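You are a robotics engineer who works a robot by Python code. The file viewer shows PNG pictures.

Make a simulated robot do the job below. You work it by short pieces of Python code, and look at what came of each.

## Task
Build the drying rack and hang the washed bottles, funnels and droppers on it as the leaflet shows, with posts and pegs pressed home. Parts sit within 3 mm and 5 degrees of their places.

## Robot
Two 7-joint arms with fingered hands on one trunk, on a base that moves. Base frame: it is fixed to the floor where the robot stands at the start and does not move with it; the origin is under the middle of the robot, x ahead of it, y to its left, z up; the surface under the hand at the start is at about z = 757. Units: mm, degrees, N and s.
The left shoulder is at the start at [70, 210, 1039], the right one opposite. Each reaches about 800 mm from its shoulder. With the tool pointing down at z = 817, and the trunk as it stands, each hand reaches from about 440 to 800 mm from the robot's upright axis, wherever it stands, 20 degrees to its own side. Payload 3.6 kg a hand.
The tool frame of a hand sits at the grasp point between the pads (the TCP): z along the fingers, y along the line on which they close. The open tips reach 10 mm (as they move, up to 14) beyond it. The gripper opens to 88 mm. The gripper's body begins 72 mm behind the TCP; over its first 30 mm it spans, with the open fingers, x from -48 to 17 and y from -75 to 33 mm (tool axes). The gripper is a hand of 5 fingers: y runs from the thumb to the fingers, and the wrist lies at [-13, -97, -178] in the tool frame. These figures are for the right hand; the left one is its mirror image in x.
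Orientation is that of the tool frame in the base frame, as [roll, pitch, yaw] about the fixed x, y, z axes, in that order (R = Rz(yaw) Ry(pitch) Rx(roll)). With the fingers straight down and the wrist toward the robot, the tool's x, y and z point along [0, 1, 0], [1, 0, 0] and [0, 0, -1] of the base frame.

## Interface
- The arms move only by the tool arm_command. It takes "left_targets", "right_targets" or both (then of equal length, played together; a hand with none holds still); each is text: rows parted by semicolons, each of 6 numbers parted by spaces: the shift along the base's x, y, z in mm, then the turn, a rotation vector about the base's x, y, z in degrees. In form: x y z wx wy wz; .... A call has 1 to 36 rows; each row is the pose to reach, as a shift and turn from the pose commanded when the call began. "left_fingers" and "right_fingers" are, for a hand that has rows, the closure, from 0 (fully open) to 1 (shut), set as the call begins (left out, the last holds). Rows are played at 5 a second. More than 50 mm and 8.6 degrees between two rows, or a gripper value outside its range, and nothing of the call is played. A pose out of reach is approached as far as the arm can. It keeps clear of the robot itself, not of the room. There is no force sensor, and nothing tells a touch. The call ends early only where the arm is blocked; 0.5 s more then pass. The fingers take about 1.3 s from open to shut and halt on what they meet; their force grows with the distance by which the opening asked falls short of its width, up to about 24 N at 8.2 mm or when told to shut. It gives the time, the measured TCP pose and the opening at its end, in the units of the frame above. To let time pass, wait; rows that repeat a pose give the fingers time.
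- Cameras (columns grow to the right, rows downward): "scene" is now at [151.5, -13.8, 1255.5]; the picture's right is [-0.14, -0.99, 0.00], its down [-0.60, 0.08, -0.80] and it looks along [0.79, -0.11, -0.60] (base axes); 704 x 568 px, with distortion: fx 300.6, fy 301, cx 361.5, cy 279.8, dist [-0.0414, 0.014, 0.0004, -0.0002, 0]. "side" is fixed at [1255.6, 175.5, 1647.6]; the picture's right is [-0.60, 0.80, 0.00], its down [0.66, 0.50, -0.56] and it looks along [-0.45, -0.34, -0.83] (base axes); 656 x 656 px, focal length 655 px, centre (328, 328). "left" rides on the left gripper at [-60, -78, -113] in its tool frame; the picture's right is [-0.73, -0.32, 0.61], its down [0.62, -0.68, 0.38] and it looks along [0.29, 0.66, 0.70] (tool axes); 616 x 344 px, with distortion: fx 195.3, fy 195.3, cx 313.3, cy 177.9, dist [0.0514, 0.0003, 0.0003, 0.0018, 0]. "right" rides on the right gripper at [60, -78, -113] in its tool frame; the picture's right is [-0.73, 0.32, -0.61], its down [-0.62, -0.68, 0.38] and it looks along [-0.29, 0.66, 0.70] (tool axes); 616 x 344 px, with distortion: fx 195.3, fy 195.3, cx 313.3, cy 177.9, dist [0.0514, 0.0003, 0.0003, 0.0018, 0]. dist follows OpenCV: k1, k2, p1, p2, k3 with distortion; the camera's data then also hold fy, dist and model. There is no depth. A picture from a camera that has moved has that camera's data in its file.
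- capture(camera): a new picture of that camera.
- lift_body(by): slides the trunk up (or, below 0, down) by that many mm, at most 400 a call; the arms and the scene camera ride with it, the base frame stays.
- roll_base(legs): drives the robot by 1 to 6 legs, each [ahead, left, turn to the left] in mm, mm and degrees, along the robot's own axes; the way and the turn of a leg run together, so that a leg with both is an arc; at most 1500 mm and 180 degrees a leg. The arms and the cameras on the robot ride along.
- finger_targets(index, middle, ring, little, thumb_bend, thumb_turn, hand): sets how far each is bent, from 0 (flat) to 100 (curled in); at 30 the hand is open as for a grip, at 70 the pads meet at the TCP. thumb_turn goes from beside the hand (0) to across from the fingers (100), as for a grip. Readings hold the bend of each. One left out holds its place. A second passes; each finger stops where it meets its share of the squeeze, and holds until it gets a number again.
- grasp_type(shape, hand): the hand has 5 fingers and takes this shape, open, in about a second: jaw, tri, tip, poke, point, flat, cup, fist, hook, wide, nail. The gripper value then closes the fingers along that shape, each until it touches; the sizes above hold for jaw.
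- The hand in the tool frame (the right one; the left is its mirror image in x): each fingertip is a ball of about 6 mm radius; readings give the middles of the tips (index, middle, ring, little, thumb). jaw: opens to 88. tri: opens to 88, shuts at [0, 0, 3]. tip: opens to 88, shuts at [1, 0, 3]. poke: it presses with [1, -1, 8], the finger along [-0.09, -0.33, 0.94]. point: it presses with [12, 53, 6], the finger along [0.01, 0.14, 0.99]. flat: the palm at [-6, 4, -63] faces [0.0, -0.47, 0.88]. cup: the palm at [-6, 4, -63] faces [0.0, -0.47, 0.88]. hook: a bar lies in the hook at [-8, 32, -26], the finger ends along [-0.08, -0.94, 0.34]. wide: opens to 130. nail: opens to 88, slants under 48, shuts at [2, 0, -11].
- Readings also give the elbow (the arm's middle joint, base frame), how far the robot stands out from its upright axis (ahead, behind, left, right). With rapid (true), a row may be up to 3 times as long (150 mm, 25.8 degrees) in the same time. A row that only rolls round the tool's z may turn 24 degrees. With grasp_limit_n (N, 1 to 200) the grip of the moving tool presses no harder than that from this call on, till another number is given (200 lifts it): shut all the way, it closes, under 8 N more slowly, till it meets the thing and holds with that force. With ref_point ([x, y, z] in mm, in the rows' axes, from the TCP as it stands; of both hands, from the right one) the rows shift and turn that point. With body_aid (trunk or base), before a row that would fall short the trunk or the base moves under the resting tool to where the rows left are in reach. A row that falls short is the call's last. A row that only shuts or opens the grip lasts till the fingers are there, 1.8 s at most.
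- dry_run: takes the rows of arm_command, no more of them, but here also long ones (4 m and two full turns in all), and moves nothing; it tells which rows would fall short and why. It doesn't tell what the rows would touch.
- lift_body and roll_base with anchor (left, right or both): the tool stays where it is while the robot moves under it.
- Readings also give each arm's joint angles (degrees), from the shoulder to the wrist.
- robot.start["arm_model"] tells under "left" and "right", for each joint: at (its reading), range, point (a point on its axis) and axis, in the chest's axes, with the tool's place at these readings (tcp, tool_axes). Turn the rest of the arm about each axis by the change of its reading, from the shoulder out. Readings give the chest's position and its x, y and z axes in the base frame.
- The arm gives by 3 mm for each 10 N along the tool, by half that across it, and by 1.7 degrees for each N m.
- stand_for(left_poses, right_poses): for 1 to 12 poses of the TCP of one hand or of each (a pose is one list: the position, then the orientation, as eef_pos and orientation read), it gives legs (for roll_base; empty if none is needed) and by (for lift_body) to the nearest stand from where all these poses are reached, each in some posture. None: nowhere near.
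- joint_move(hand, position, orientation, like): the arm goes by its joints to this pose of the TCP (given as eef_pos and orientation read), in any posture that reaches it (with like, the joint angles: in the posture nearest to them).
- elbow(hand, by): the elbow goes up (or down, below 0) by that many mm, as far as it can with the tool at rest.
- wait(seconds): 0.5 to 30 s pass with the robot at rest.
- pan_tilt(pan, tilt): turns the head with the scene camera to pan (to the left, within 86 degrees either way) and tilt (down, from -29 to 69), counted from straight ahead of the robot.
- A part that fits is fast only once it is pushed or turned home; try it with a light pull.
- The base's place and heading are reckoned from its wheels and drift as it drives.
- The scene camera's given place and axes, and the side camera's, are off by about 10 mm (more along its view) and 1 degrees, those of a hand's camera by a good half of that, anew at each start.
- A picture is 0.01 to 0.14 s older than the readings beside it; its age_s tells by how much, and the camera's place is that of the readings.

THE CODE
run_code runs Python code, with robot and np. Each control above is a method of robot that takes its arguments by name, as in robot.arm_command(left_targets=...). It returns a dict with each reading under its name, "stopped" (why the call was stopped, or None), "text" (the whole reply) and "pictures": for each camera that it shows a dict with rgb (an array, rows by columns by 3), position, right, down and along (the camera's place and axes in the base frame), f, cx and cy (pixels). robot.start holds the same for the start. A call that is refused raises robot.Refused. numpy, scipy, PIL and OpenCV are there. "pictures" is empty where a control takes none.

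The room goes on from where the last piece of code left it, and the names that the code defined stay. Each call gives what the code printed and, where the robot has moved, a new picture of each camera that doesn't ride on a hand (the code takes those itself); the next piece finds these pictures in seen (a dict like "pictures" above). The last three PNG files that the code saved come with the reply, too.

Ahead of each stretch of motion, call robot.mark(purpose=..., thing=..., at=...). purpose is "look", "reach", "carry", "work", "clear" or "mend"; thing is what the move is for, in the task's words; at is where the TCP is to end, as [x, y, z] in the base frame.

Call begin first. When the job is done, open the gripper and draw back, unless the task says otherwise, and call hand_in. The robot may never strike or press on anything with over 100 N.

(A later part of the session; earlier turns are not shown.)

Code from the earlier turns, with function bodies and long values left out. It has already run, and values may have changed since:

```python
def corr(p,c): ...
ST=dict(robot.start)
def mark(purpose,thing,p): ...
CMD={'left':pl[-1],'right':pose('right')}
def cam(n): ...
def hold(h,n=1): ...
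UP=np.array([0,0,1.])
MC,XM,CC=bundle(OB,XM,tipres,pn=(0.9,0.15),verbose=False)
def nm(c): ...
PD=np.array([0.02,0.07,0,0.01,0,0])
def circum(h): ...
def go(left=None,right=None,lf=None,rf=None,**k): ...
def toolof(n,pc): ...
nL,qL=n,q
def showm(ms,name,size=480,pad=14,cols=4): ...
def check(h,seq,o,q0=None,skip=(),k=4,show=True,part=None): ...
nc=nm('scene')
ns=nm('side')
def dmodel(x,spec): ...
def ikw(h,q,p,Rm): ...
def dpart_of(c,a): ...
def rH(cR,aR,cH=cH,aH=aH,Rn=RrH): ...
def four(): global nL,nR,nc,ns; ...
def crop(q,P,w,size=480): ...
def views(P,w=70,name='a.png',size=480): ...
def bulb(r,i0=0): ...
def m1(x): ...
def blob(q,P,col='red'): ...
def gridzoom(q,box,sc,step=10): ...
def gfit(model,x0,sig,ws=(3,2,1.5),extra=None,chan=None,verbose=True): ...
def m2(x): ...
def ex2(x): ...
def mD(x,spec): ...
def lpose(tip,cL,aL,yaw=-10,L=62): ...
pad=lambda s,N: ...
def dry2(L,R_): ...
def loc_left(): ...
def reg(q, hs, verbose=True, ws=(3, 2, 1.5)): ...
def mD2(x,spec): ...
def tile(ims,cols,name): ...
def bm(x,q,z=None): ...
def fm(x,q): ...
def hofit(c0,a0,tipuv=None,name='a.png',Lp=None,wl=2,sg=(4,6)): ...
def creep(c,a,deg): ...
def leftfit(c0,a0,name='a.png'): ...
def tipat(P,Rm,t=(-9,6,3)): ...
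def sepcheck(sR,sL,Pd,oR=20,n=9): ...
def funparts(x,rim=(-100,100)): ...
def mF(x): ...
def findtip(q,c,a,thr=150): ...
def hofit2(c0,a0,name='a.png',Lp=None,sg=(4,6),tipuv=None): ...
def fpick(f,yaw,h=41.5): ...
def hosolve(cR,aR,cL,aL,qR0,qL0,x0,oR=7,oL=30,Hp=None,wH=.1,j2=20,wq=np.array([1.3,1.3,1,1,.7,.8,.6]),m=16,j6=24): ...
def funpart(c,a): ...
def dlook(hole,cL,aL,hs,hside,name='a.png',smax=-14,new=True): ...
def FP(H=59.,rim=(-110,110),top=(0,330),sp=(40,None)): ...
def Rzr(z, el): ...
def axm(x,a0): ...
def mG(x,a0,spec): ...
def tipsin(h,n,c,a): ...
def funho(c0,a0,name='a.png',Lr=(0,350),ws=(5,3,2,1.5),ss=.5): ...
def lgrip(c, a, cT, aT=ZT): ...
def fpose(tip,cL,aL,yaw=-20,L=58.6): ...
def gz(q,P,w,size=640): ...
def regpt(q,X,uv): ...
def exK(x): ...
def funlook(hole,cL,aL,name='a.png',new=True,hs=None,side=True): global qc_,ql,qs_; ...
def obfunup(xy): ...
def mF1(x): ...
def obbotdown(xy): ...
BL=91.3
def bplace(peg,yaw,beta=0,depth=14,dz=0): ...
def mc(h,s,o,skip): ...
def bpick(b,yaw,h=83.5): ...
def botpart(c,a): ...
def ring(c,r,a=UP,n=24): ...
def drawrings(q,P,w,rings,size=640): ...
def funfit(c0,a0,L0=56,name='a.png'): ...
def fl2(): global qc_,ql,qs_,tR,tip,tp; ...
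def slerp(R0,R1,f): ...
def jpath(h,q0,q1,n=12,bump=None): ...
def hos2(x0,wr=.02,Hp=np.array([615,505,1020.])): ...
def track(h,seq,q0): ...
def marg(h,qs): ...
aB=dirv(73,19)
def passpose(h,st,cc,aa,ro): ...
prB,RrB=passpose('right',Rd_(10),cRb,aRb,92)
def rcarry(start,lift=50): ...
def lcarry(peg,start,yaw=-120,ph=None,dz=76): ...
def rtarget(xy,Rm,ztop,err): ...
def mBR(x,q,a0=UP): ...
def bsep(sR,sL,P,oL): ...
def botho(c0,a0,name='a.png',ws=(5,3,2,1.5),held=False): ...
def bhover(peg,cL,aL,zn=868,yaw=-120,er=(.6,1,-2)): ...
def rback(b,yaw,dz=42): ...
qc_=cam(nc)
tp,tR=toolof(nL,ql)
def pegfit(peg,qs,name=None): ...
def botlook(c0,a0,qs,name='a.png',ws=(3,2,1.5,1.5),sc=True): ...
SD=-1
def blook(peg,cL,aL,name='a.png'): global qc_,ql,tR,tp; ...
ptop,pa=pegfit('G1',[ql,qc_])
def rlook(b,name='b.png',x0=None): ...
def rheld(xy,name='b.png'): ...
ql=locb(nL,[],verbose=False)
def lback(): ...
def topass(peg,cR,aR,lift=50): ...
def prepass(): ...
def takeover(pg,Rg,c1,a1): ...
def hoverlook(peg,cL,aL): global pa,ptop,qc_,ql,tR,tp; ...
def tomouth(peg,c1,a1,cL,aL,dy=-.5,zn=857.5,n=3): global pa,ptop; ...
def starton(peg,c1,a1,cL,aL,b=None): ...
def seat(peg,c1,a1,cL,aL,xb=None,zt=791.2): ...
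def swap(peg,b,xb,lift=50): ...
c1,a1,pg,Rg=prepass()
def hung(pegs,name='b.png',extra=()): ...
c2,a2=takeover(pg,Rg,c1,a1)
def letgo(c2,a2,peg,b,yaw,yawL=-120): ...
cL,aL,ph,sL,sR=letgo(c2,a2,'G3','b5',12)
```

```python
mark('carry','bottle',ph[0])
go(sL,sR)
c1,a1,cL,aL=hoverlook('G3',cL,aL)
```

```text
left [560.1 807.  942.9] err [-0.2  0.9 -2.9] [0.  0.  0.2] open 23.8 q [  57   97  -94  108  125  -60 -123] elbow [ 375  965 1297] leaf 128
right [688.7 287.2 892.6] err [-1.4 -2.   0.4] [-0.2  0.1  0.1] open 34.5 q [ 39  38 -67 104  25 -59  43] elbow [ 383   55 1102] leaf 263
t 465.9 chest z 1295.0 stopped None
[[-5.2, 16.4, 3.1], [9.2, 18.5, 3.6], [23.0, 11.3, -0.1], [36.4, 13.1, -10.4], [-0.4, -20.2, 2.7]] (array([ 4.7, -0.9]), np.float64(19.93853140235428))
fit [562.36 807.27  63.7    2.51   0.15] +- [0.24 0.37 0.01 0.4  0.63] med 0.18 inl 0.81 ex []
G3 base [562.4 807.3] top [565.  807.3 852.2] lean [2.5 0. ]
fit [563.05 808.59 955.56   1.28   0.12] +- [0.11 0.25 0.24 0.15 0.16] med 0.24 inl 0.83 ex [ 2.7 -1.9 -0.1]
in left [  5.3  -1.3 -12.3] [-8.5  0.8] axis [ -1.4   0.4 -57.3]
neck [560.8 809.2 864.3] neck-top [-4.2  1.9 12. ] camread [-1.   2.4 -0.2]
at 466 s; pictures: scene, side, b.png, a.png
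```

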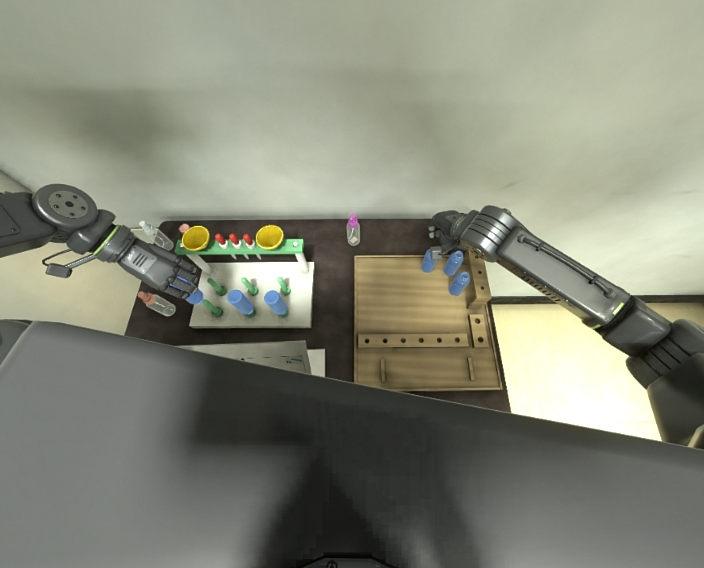

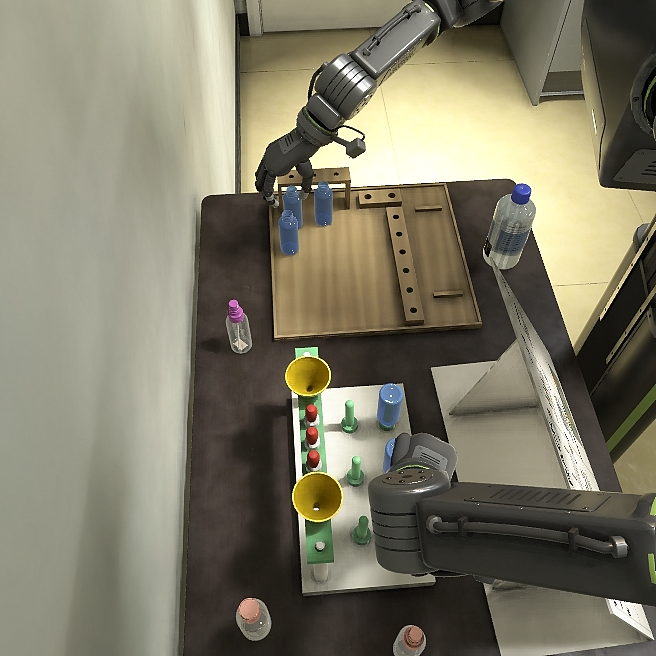

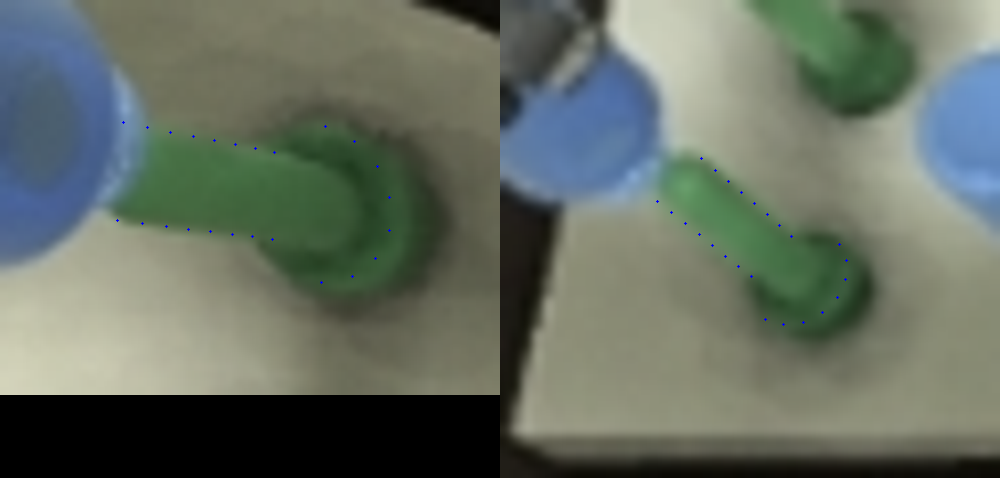

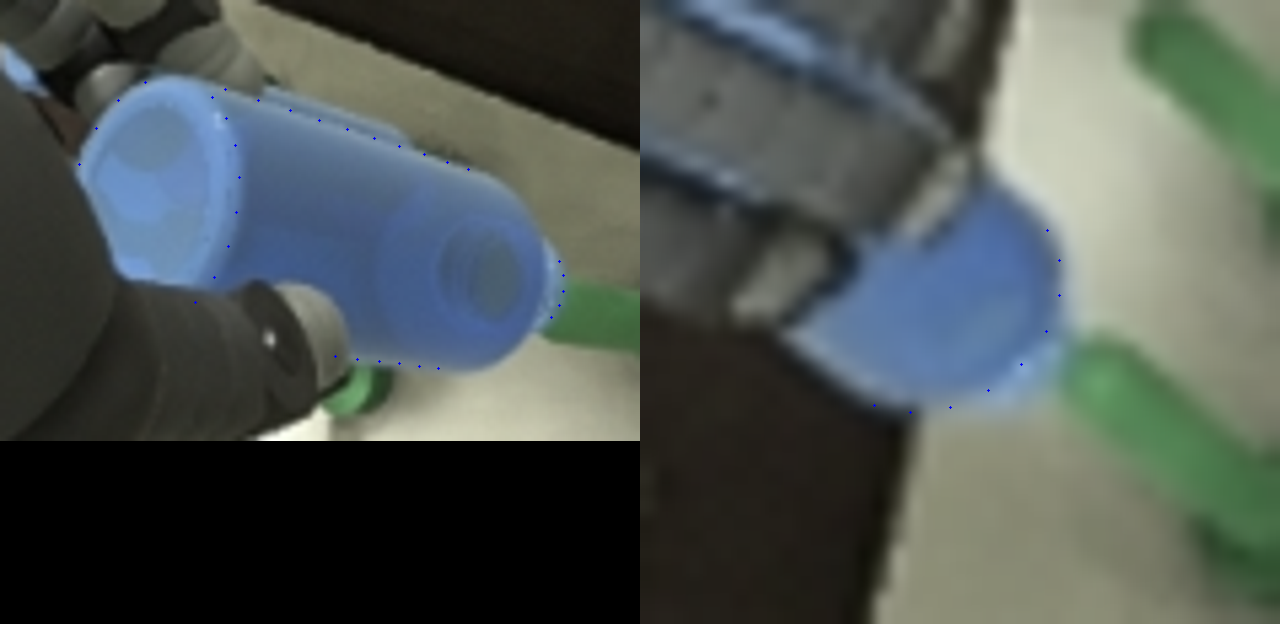

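```python
qs_=corr(cam(ns),PD)
def peg2(peg,qs,z0=18,z1=54):
    def m(x):
        a=axm(x,UP);return [(q,np.r_[x[:2],792.3],a,[('s',z0,x[2],z1,x[2],10)]) for q in qs]
    x=gfit(m,np.r_[XM[peg][:2]+[.5,.7],6,0,0],[1,1,.3,2,2],ws=(2.5,1.5,1.5),verbose=False);a=axm(x,UP)
    print(peg,'base-map',x[:2]-XM[peg][:2],'r %.1f'%x[2],'lean',a[:2]*57.3);return m(x)
ms=[]
for pg_,qs in (('G3',[ql,qc_]),('H3',[ql,qc_,qs_]),('H2',[ql,qc_,qs_]),('H1',[qc_,qs_])): ms+=peg2(pg_,qs)
showm(ms,'a.png',380,cols=5)
tile([ql['rgb']],1,'b.png')
```

```text
G3 base-map [2.2 0.5] r 6.0 lean [1.6 0. ]
H3 base-map [1.1 2.2] r 6.1 lean [-0.1  0.6]
H2 base-map [0.5 0.6] r 5.9 lean [ 0.3 -0.8]
H1 base-map [0.6 0.6] r 6.0 lean [ 1.6 -2.6]
at 466 s; pictures: a.png, b.png
```

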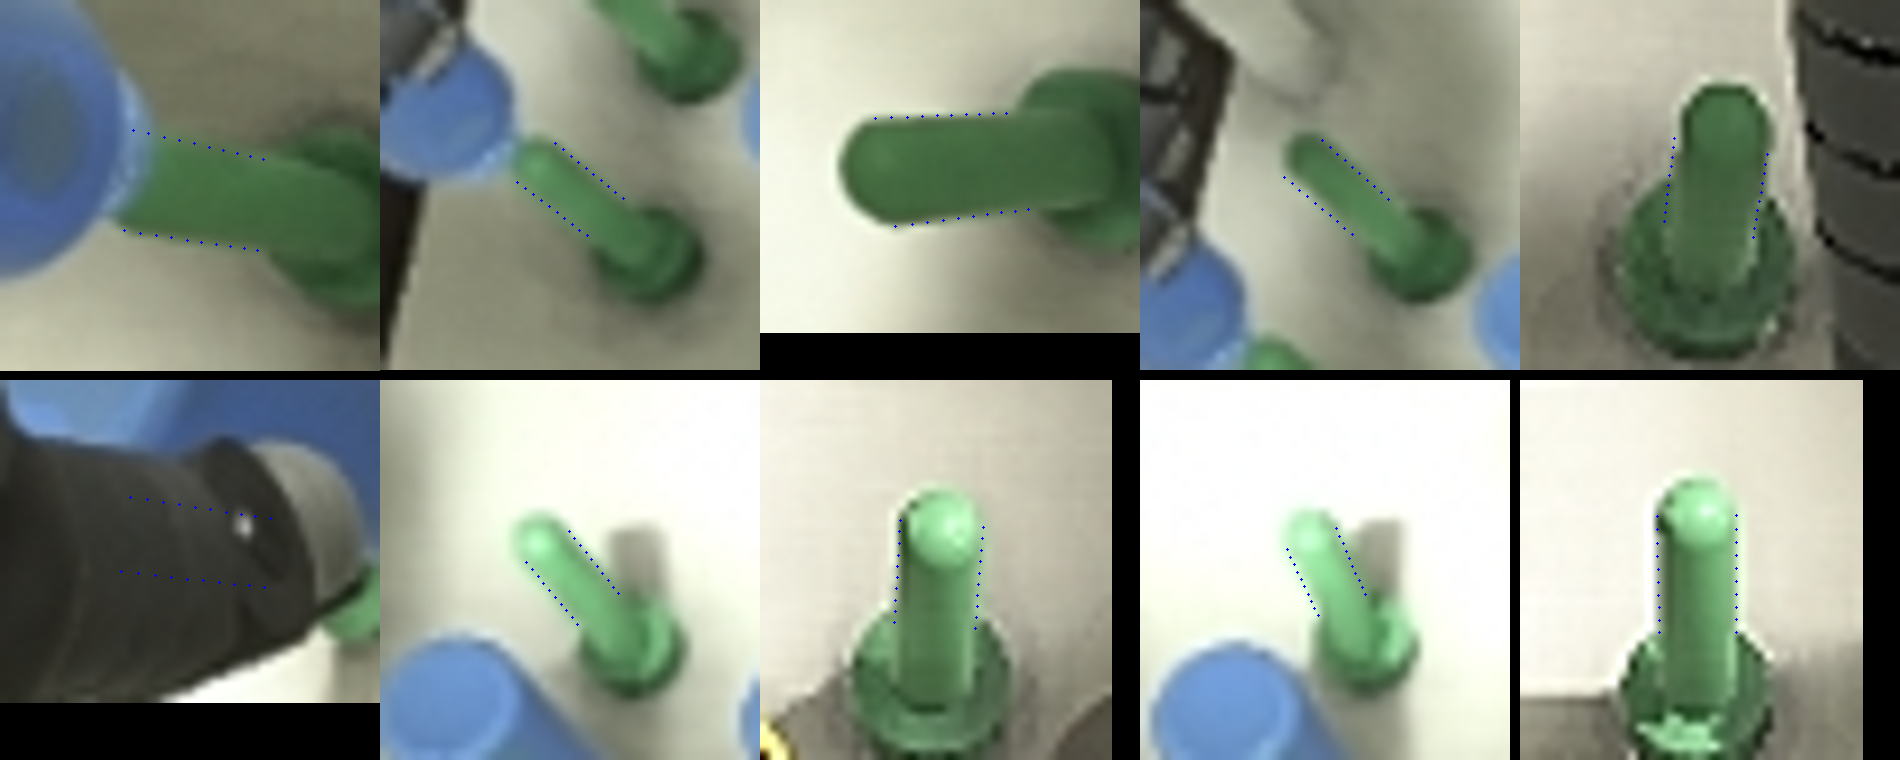

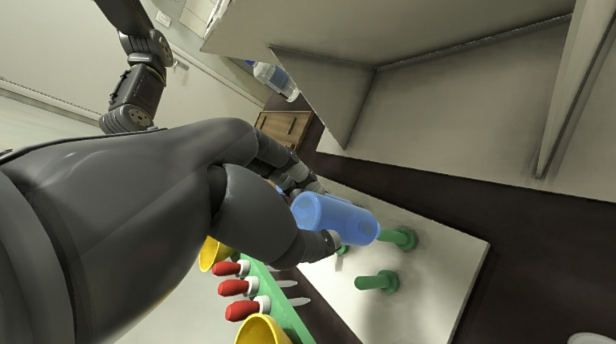

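```python
c1,a1,cL,aL=tomouth('G3',c1,a1,cL,aL,dy=-.8)
```

```text
[ 1.7 -0.6 -6.8]
left [561.9 807.5 936.8] err [-0.1  2.  -2.2] [-0.1 -0.1  0.2] open 24.0 q [  57   96  -95  108  126  -57 -125] elbow [ 372  968 1299] leaf 123
t 467.0 chest z 1295.0 stopped None
fit [564.9  809.06 949.52  -0.75  -1.03] +- [0.12 0.25 0.25 0.17 0.2 ] med 0.32 inl 0.74 ex [ 4.2 -2.2  0.1]
in left [  5.3  -1.6 -12.8] [-7.4  1.3] axis [  0.9  -1.1 -57.3]
neck [566.4 807.2 858.2] neck-top [ 1.4 -0.1  6. ] camread [-0.6  2.  -0.8]
fit [562.4  806.8   63.7    2.42   0.66] +- [0.24 0.39 0.01 0.43 0.7 ] med 0.20 inl 0.83 ex []
G3 base [562.4 806.8] top [565.  807.4 852.2] lean [2.4 0.5]
top-neck [-1.4  0.1 -6. ]
at 467 s; pictures: scene, side, a.png
```

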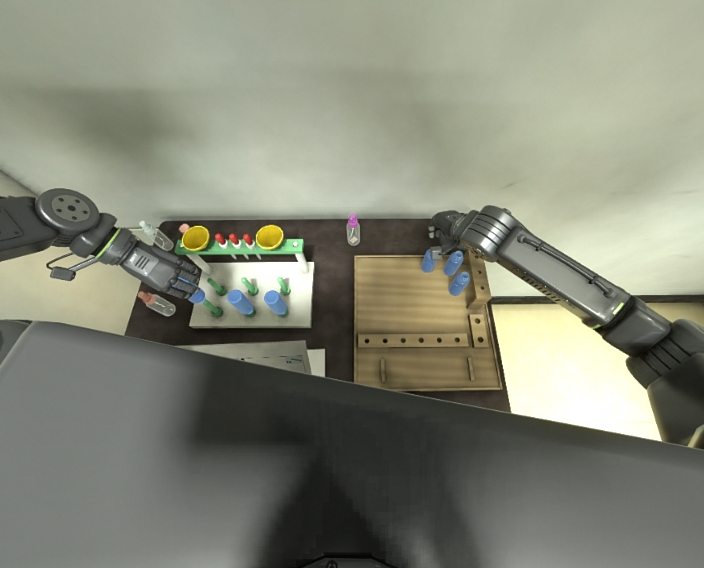

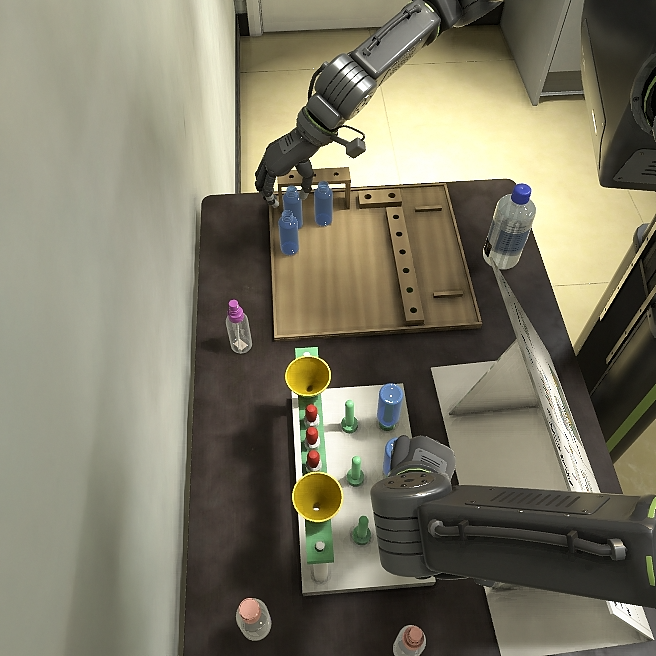

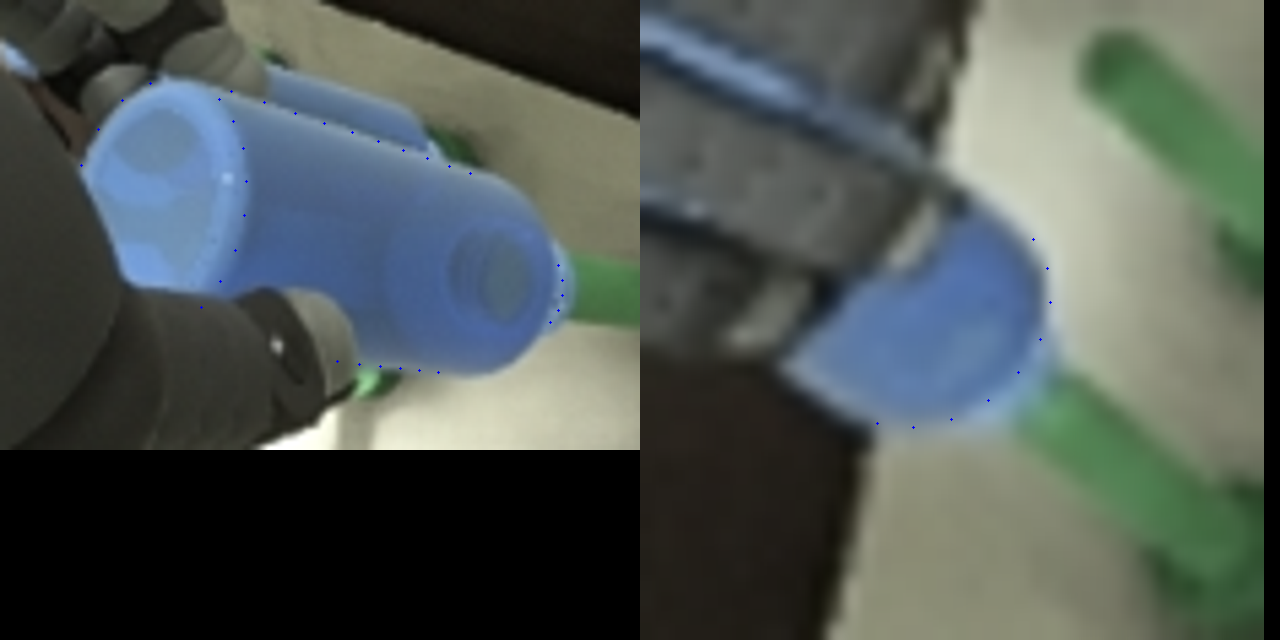

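```python
def botlook(c0,a0,qs,name='a.png',ws=(3,2,1.5,1.5),sc=True):
    tp,tR=toolof(nL,qs[0]);cc,_=circum('left');zt=np.mean([ST['left_fingertips'][i][2] for i in(0,1,4)]);Pc=tp+tR@np.r_[cc,zt]
    def m(x):
        a=axm(x,a0);return [(qs[0],x[:3],a,[('c',1.2,15.7,-170,-110,4),('c',1.2,15.7,-60,40,8),('s',8,16.1,66,16.1,10,SD),('s',40,16.1,66,16.1,6,-SD),('c',69.5,15.8,45,80,4),('c',69.5,15.8,-80,-45,4)])]+([(qs[1],x[:3],a,[('c',70,16.1,-75,-35,4),('c',70,16.1,35,75,4)])] if sc else [])
    def ex(x):
        a=axm(x,a0);d=Pc-x[:3];return (d-(d@a)*a)/1.2
    x=gfit(m,np.r_[c0,0,0],[2,2,2,3,3],ws=ws,chan=None,extra=ex);a=axm(x,a0)
    if name: showm([(q,c,a_,p+([('c',89.5,8.4,-35,35,5)] if i==0 else [('c',89.5,8.4,-50,50,5)])) for i,(q,c,a_,p) in enumerate(m(x))],name,640)
    print('in left',tR.T@(x[:3]-tp),np.degrees(np.arcsin(tR.T@a))[:2],'axis',a*57.3);return x[:3],a
cL=np.array([5.3,-1.3,-12.3]);aL=np.array([np.sin(np.radians(-8.5)),np.sin(np.radians(.8)),1]);aL/=np.linalg.norm(aL)
print(ptop-(tp+tR@(cL+BL*aL)))
c1,a1=botlook(tp+tR@cL,tR@aL,[ql,qc_]);print(ptop-(c1+BL*a1))
```

```text
[-0.3 -1.2 -5.5]
fit [564.84 808.85 949.07   0.1    0.84] +- [0.12 0.33 0.33 0.15 0.24] med 0.36 inl 0.82 ex [ 1.9 -1.2 -0. ]
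in left [  5.3  -1.4 -12.4] [-8.9  0.1] axis [  0.3   0.7 -57.3]
[-0.3 -2.6 -5.5]
at 467 s; pictures: a.png
```

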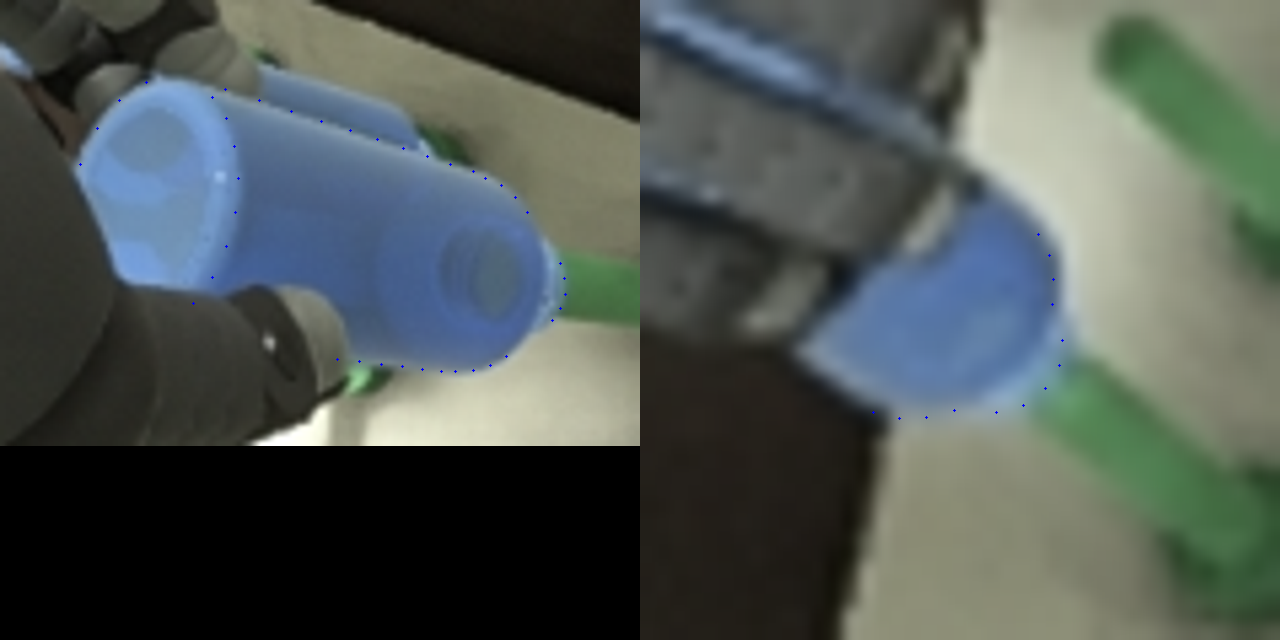

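```python
cL,aL=tR.T@(c1-tp),tR.T@a1
c1,a1,cL,aL,xb=starton('G3',c1+[0,-1.1,0],a1,cL,aL,'b5')
```

```text
fit [692.81 287.27  94.27   8.29] +- [0.27 0.14 0.45 0.04] med 0.15 inl 0.84 ex []
[  3.    0.8 -40.7]
right n 4 fails [] step 3 b3:32 b2:52 stand:64 | q [ 36  35 -68  96  22 -53  43] J6 -58.0 -53.0 elbow [ 384.   70. 1087.]
left [561.  805.3 913.7] err [-0.4  1.3 -3.3] [-0.2 -0.   0.2] open 24.0 q [  55   94  -97  106  127  -54 -127] elbow [ 384  965 1287] leaf 111
right [693.3 289.7 851. ] err [ 0.1 -0.3 -0.5] [-0.1  0.1  0.1] open 34.5 q [ 36  35 -68  97  22 -53  42] elbow [ 386   69 1087] leaf 260
t 468.3 chest z 1295.0 stopped None
fit [563.2  805.11 928.75   0.27  -0.78] +- [0.12 0.34 0.33 0.14 0.24] med 0.19 inl 0.84 ex [ 2.1 -2.8  0. ]
in left [  4.5  -3.2 -14.5] [-8.8  0.9] axis [ -0.   -0.4 -57.3]
neck [563.2 804.4 837.4] neck-top [ -1.8  -2.9 -14.8] camread [-1.2 -1.8  0. ]
fit [690.87 287.22  94.29   8.3 ] +- [0.28 0.16 0.35 0.04] med 0.22 inl 0.82 ex []
right h [84.2 84.7 87.9 97.7 84.9] r [27.1 26.1 32.8 42.6 21.7]
neck in right [-3.2 -2.4 -6.8]
at 468 s; pictures: scene, side, a.png, b.png
```

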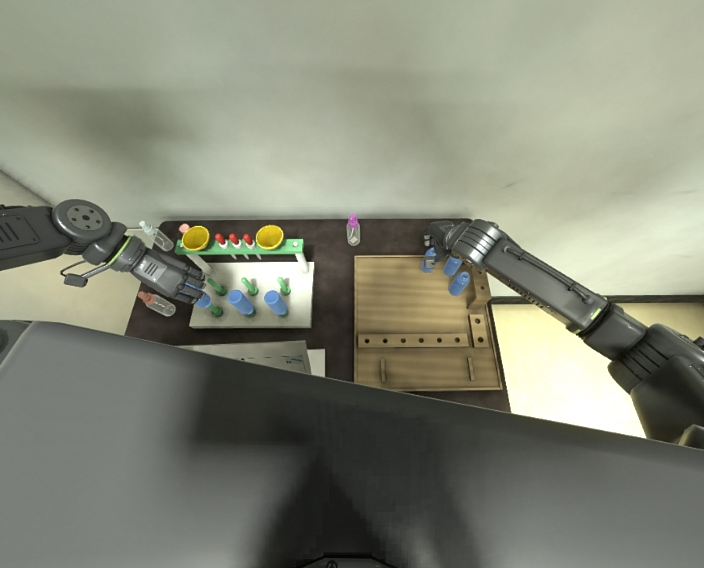

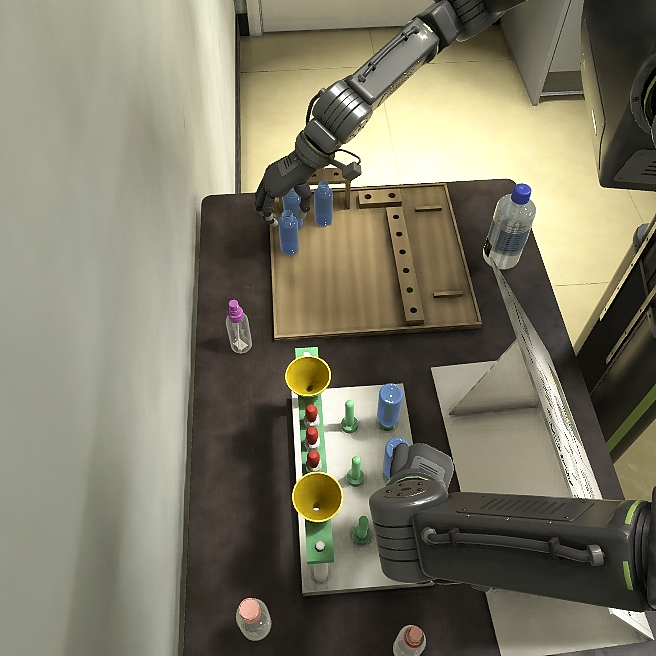

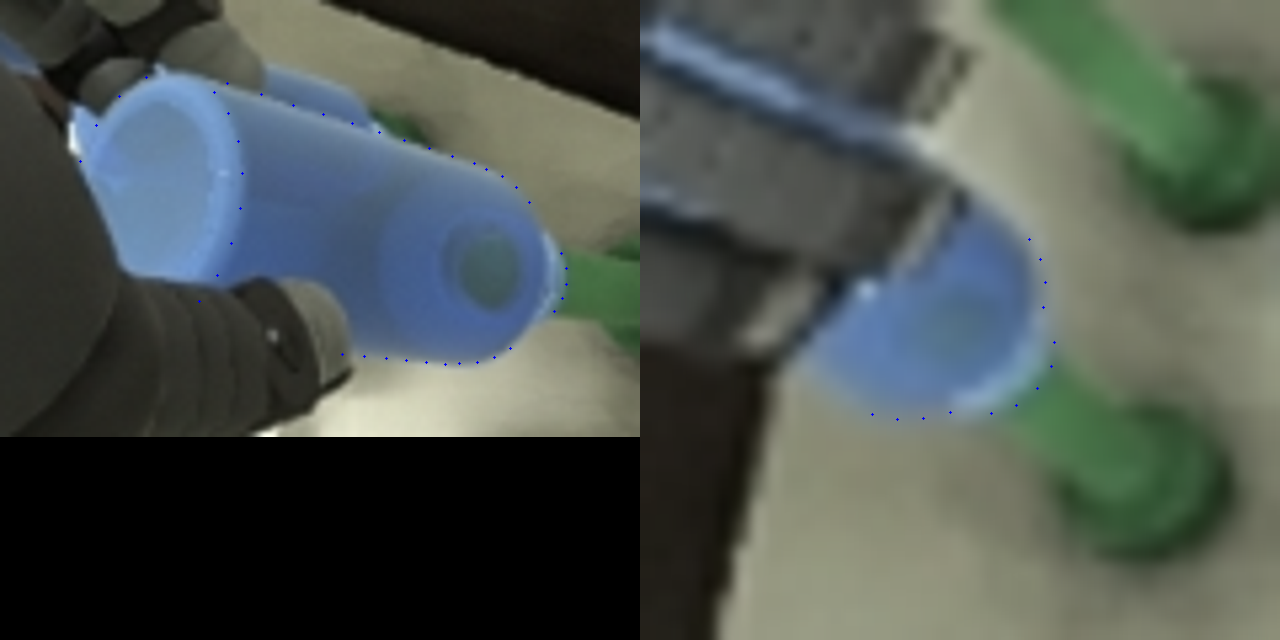

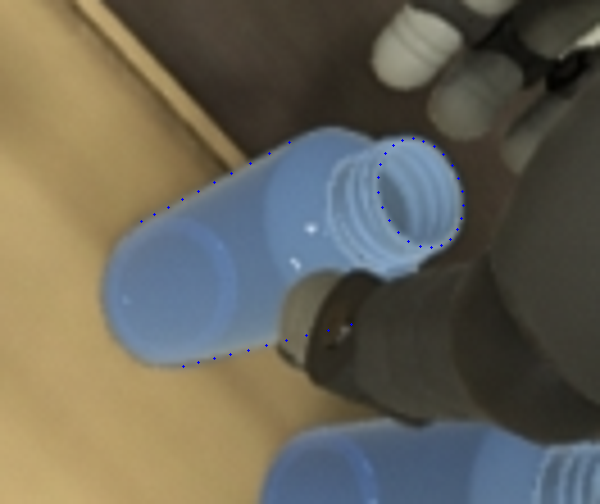

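```python
cL=np.array([5.3,-1.4,-12.4]);aL=np.array([np.sin(np.radians(-8.8)),np.sin(np.radians(.4)),1]);aL/=np.linalg.norm(aL)
tp0,tR0=toolof(nL,cam(nL));c1,a1=tp0+[-.8,.5,-.5]+tR0@cL,tR0@aL;print(c1+BL*a1)
c1,a1,cL,aL=seat('G3',c1,a1,cL,aL,xb,zt=789.8)
```

```text
[562.1 803.8 835. ]
[  0.3   2.5 -45.2]
right corr [-1.  -3.1 -0.2]
left n 5 fails [] step 2 bG2:20 H3:36 G2:43 | q [  52   88 -100   99  129  -50 -132] J6 -54.0 -50.0 elbow [ 409.  959. 1266.]
left [561.7 807.9 869.6] err [ 0.1  1.3 -2.2] [-0.2 -0.   0.2] open 24.1 q [  51   88 -100   99  130  -50 -133] elbow [ 407  956 1265] leaf 89
right [690.7 287.6 851.1] err [ 0.4 -0.8 -0.6] [-0.2  0.1  0.1] open 34.5 q [ 36  35 -68  97  22 -53  43] elbow [ 380   69 1086] leaf 260
t 469.7 chest z 1295.0 stopped None
fit [564.56 807.63 883.43   1.5   -0.64] +- [0.11 0.32 0.31 0.14 0.24] med 0.15 inl 0.89 ex [-0.2 -1.5  0. ]
in left [  5.2  -2.9 -13.6] [-9.7  1.6] axis [ -1.3  -0.5 -57.3]
neck [562.5 806.8 792.2] neck-top [ -2.5  -0.6 -60.1] camread [-1.1 -1.1 -0.4]
at 470 s; pictures: scene, side, a.png
```

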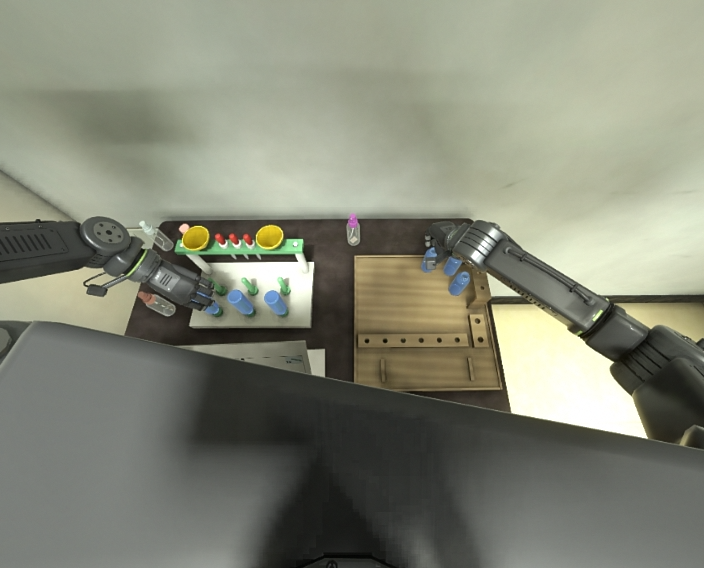

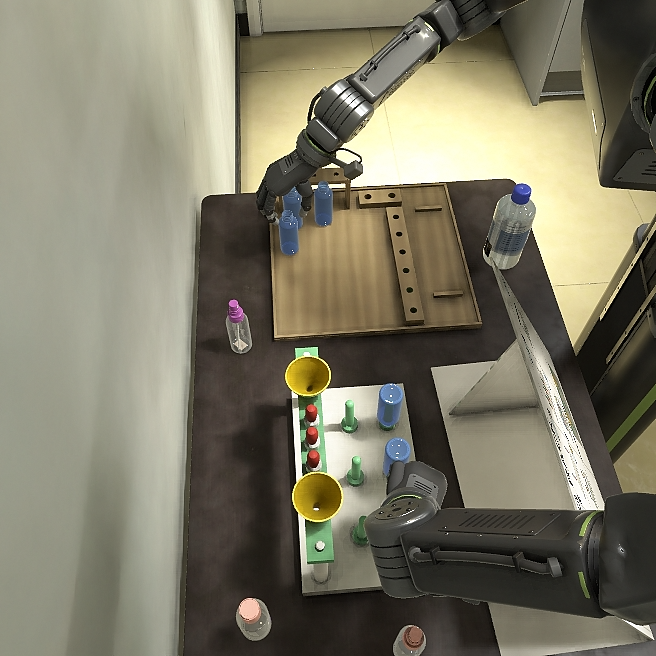

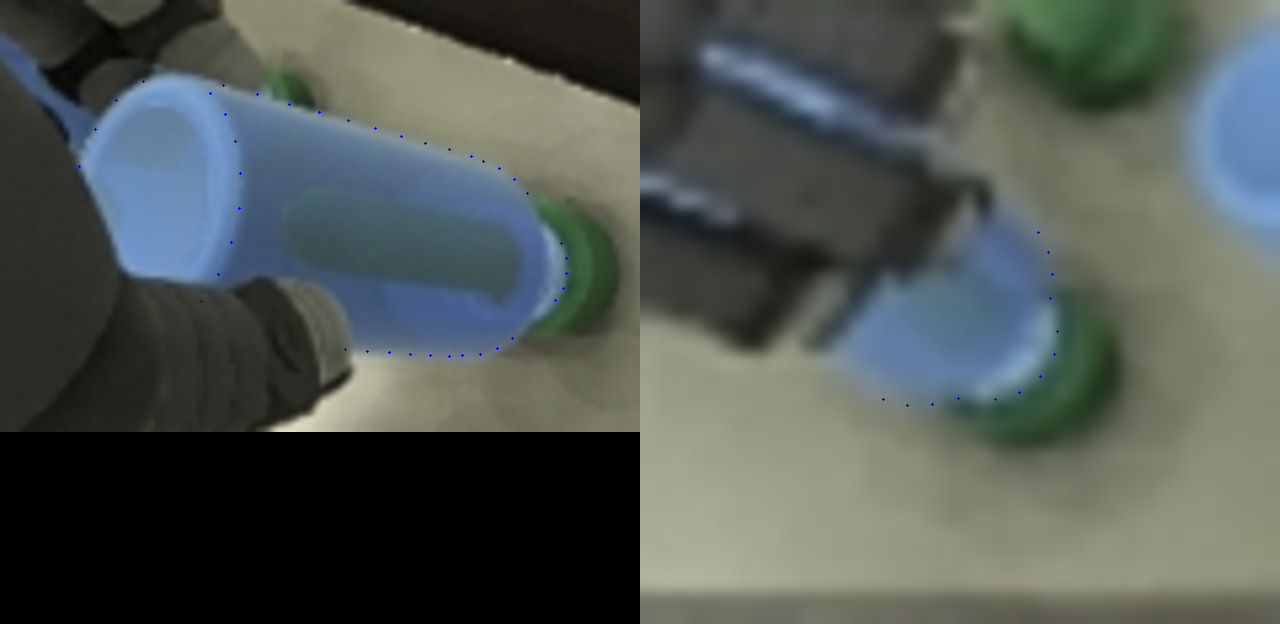

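```python
cR,aR,sL,sR=swap('G3','b5',xb)
```

```text
left [561.8 808.  869.8] err [ 0.2  1.5 -2. ] [-0.1 -0.1  0.2] open 49.1 q [  51   88 -100   99  130  -50 -133] elbow [ 407  956 1265] leaf 89
right [690.7 287.7 851.1] err [ 0.4 -0.7 -0.6] [-0.2  0.1  0.1] open 11.4 q [ 36  35 -68  97  22 -53  43] elbow [ 380   69 1086] leaf 260
t 471.7 chest z 1295.0 stopped None
fit [690.42 285.15 765.76  -0.04   0.31] +- [0.28 0.18 0.44 0.17 0.12] med 0.29 inl 0.83 ex []
in right [-2.6 -0.6 85.2] [  0.2  -0.  -57.3] [[5.9, 10.9, 2.8], [-9.1, 11.9, 4.1], [-22.8, 6.2, 0.5], [-35.9, 7.9, -9.9], [-0.2, -12.8, 1.3]] (array([-2.3,  0.4]), np.float64(13.35602114333644))
left n 24 fails [] step 16 bG3:7 bG2:18 G3:24 G2:39 | q [ 66  74 -90 128  78 -32  93] J6 -58.0 -30.0 elbow [ 478.  927. 1248.]
right n 22 fails [] step 6 part-b3:22 b3:26 part-b2:55 b2:59 | q [ -1  31 -36 115  76 -32 101] J6 -63.0 -32.0 elbow [ 239.  107. 1023.]
[98, 78, 61, 47, 36, 29, 26, 25]
at 472 s; pictures: scene, side, b.png, a.png
```

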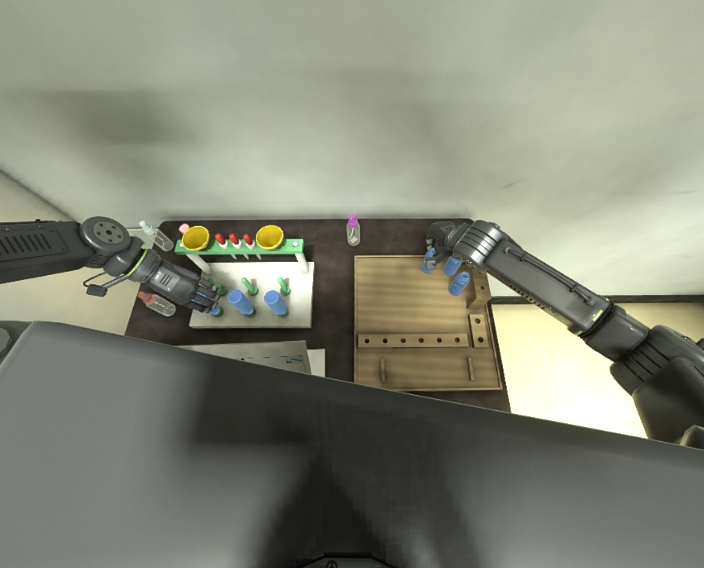

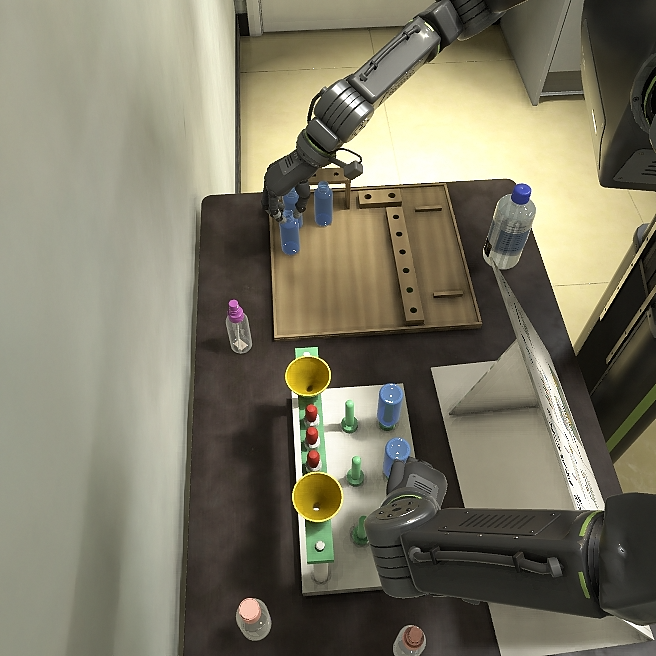

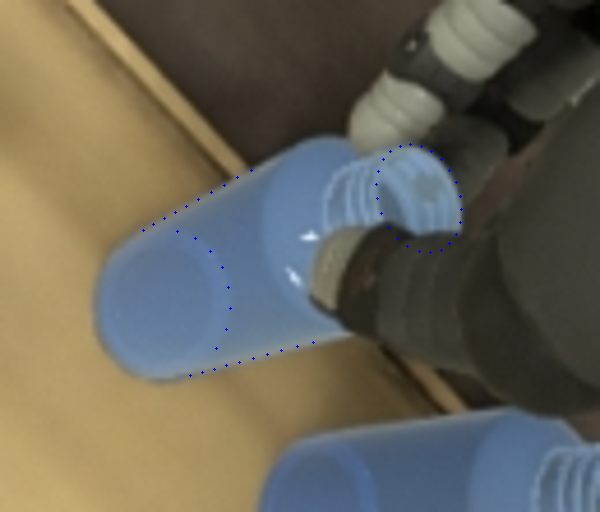

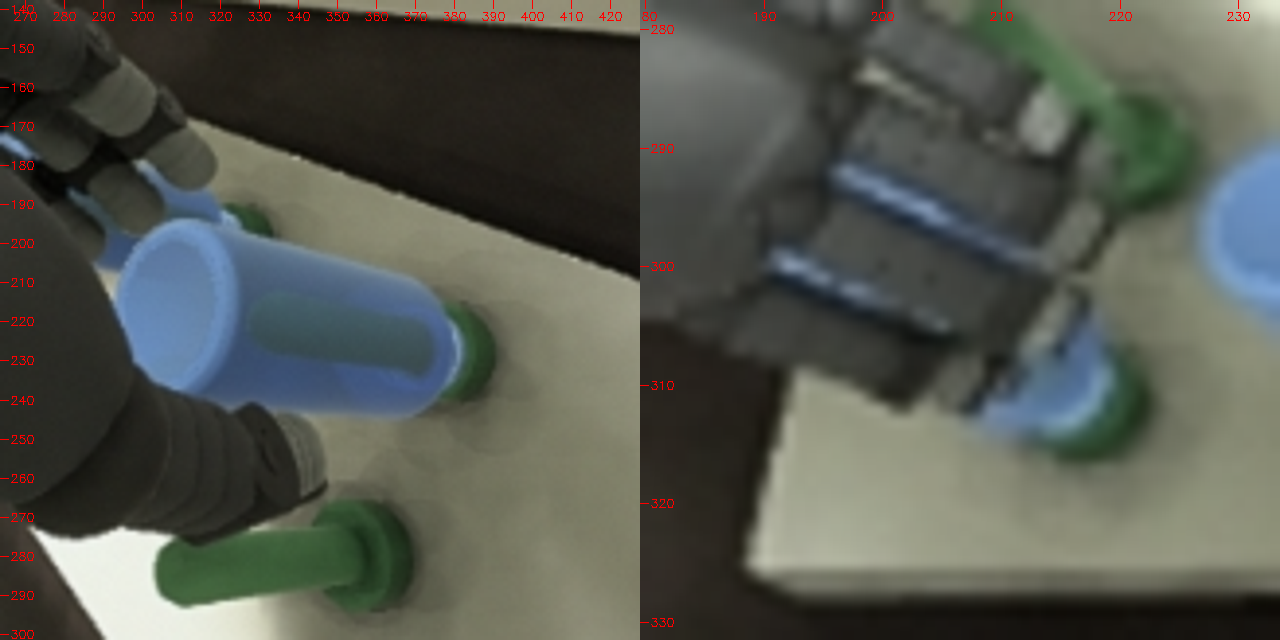

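```python
mark('carry','bottle',prB)
go(sL,sR)
c1,a1,pg,Rg=prepass()
hung(['G1','G2','G3'])
```

```text
left [ 630.9  527.7 1033.4] err [ 0.8  2.2 -3.5] [0.  0.  0.1] open 49.0 q [ 72  74 -98 128  78 -30  93] elbow [ 478  928 1256] leaf 162
right [599.7 422.8 996.6] err [ 0.2 -1.2 -1.2] [-0.2  0.  -0. ] open 11.2 q [ -1  31 -36 116  76 -31 101] elbow [ 240  103 1026] leaf 227
t 476.9 chest z 1295.0 stopped None
fit [ 622.5   503.47 1025.12    0.33   -2.71    0.     -0.     -0.18    1.39   -1.11    1.4 ] +- [0.1  0.26 0.46 0.21 0.12] med 0.14 inl 0.98 ex []
R585 in tool [-1.5  0.5 88. ] [-2.4 -1.1]
L584 in tool [-5.6  0.3 25.7] [-10.3  -2.3]
move [ -9.8 -35.4 -12.4] [-0.6  1.  -2.2]
G1 neck-peg [1.9 1. ] L 87.7 lean [-0.1  1.2]
G2 neck-peg [1.6 1.3] L 86.3 lean [2.  1.1]
G3 neck-peg [1.4 1.3] L 86.4 lean [1.4 0.1]
at 477 s; pictures: scene, side, a.png, b.png
```

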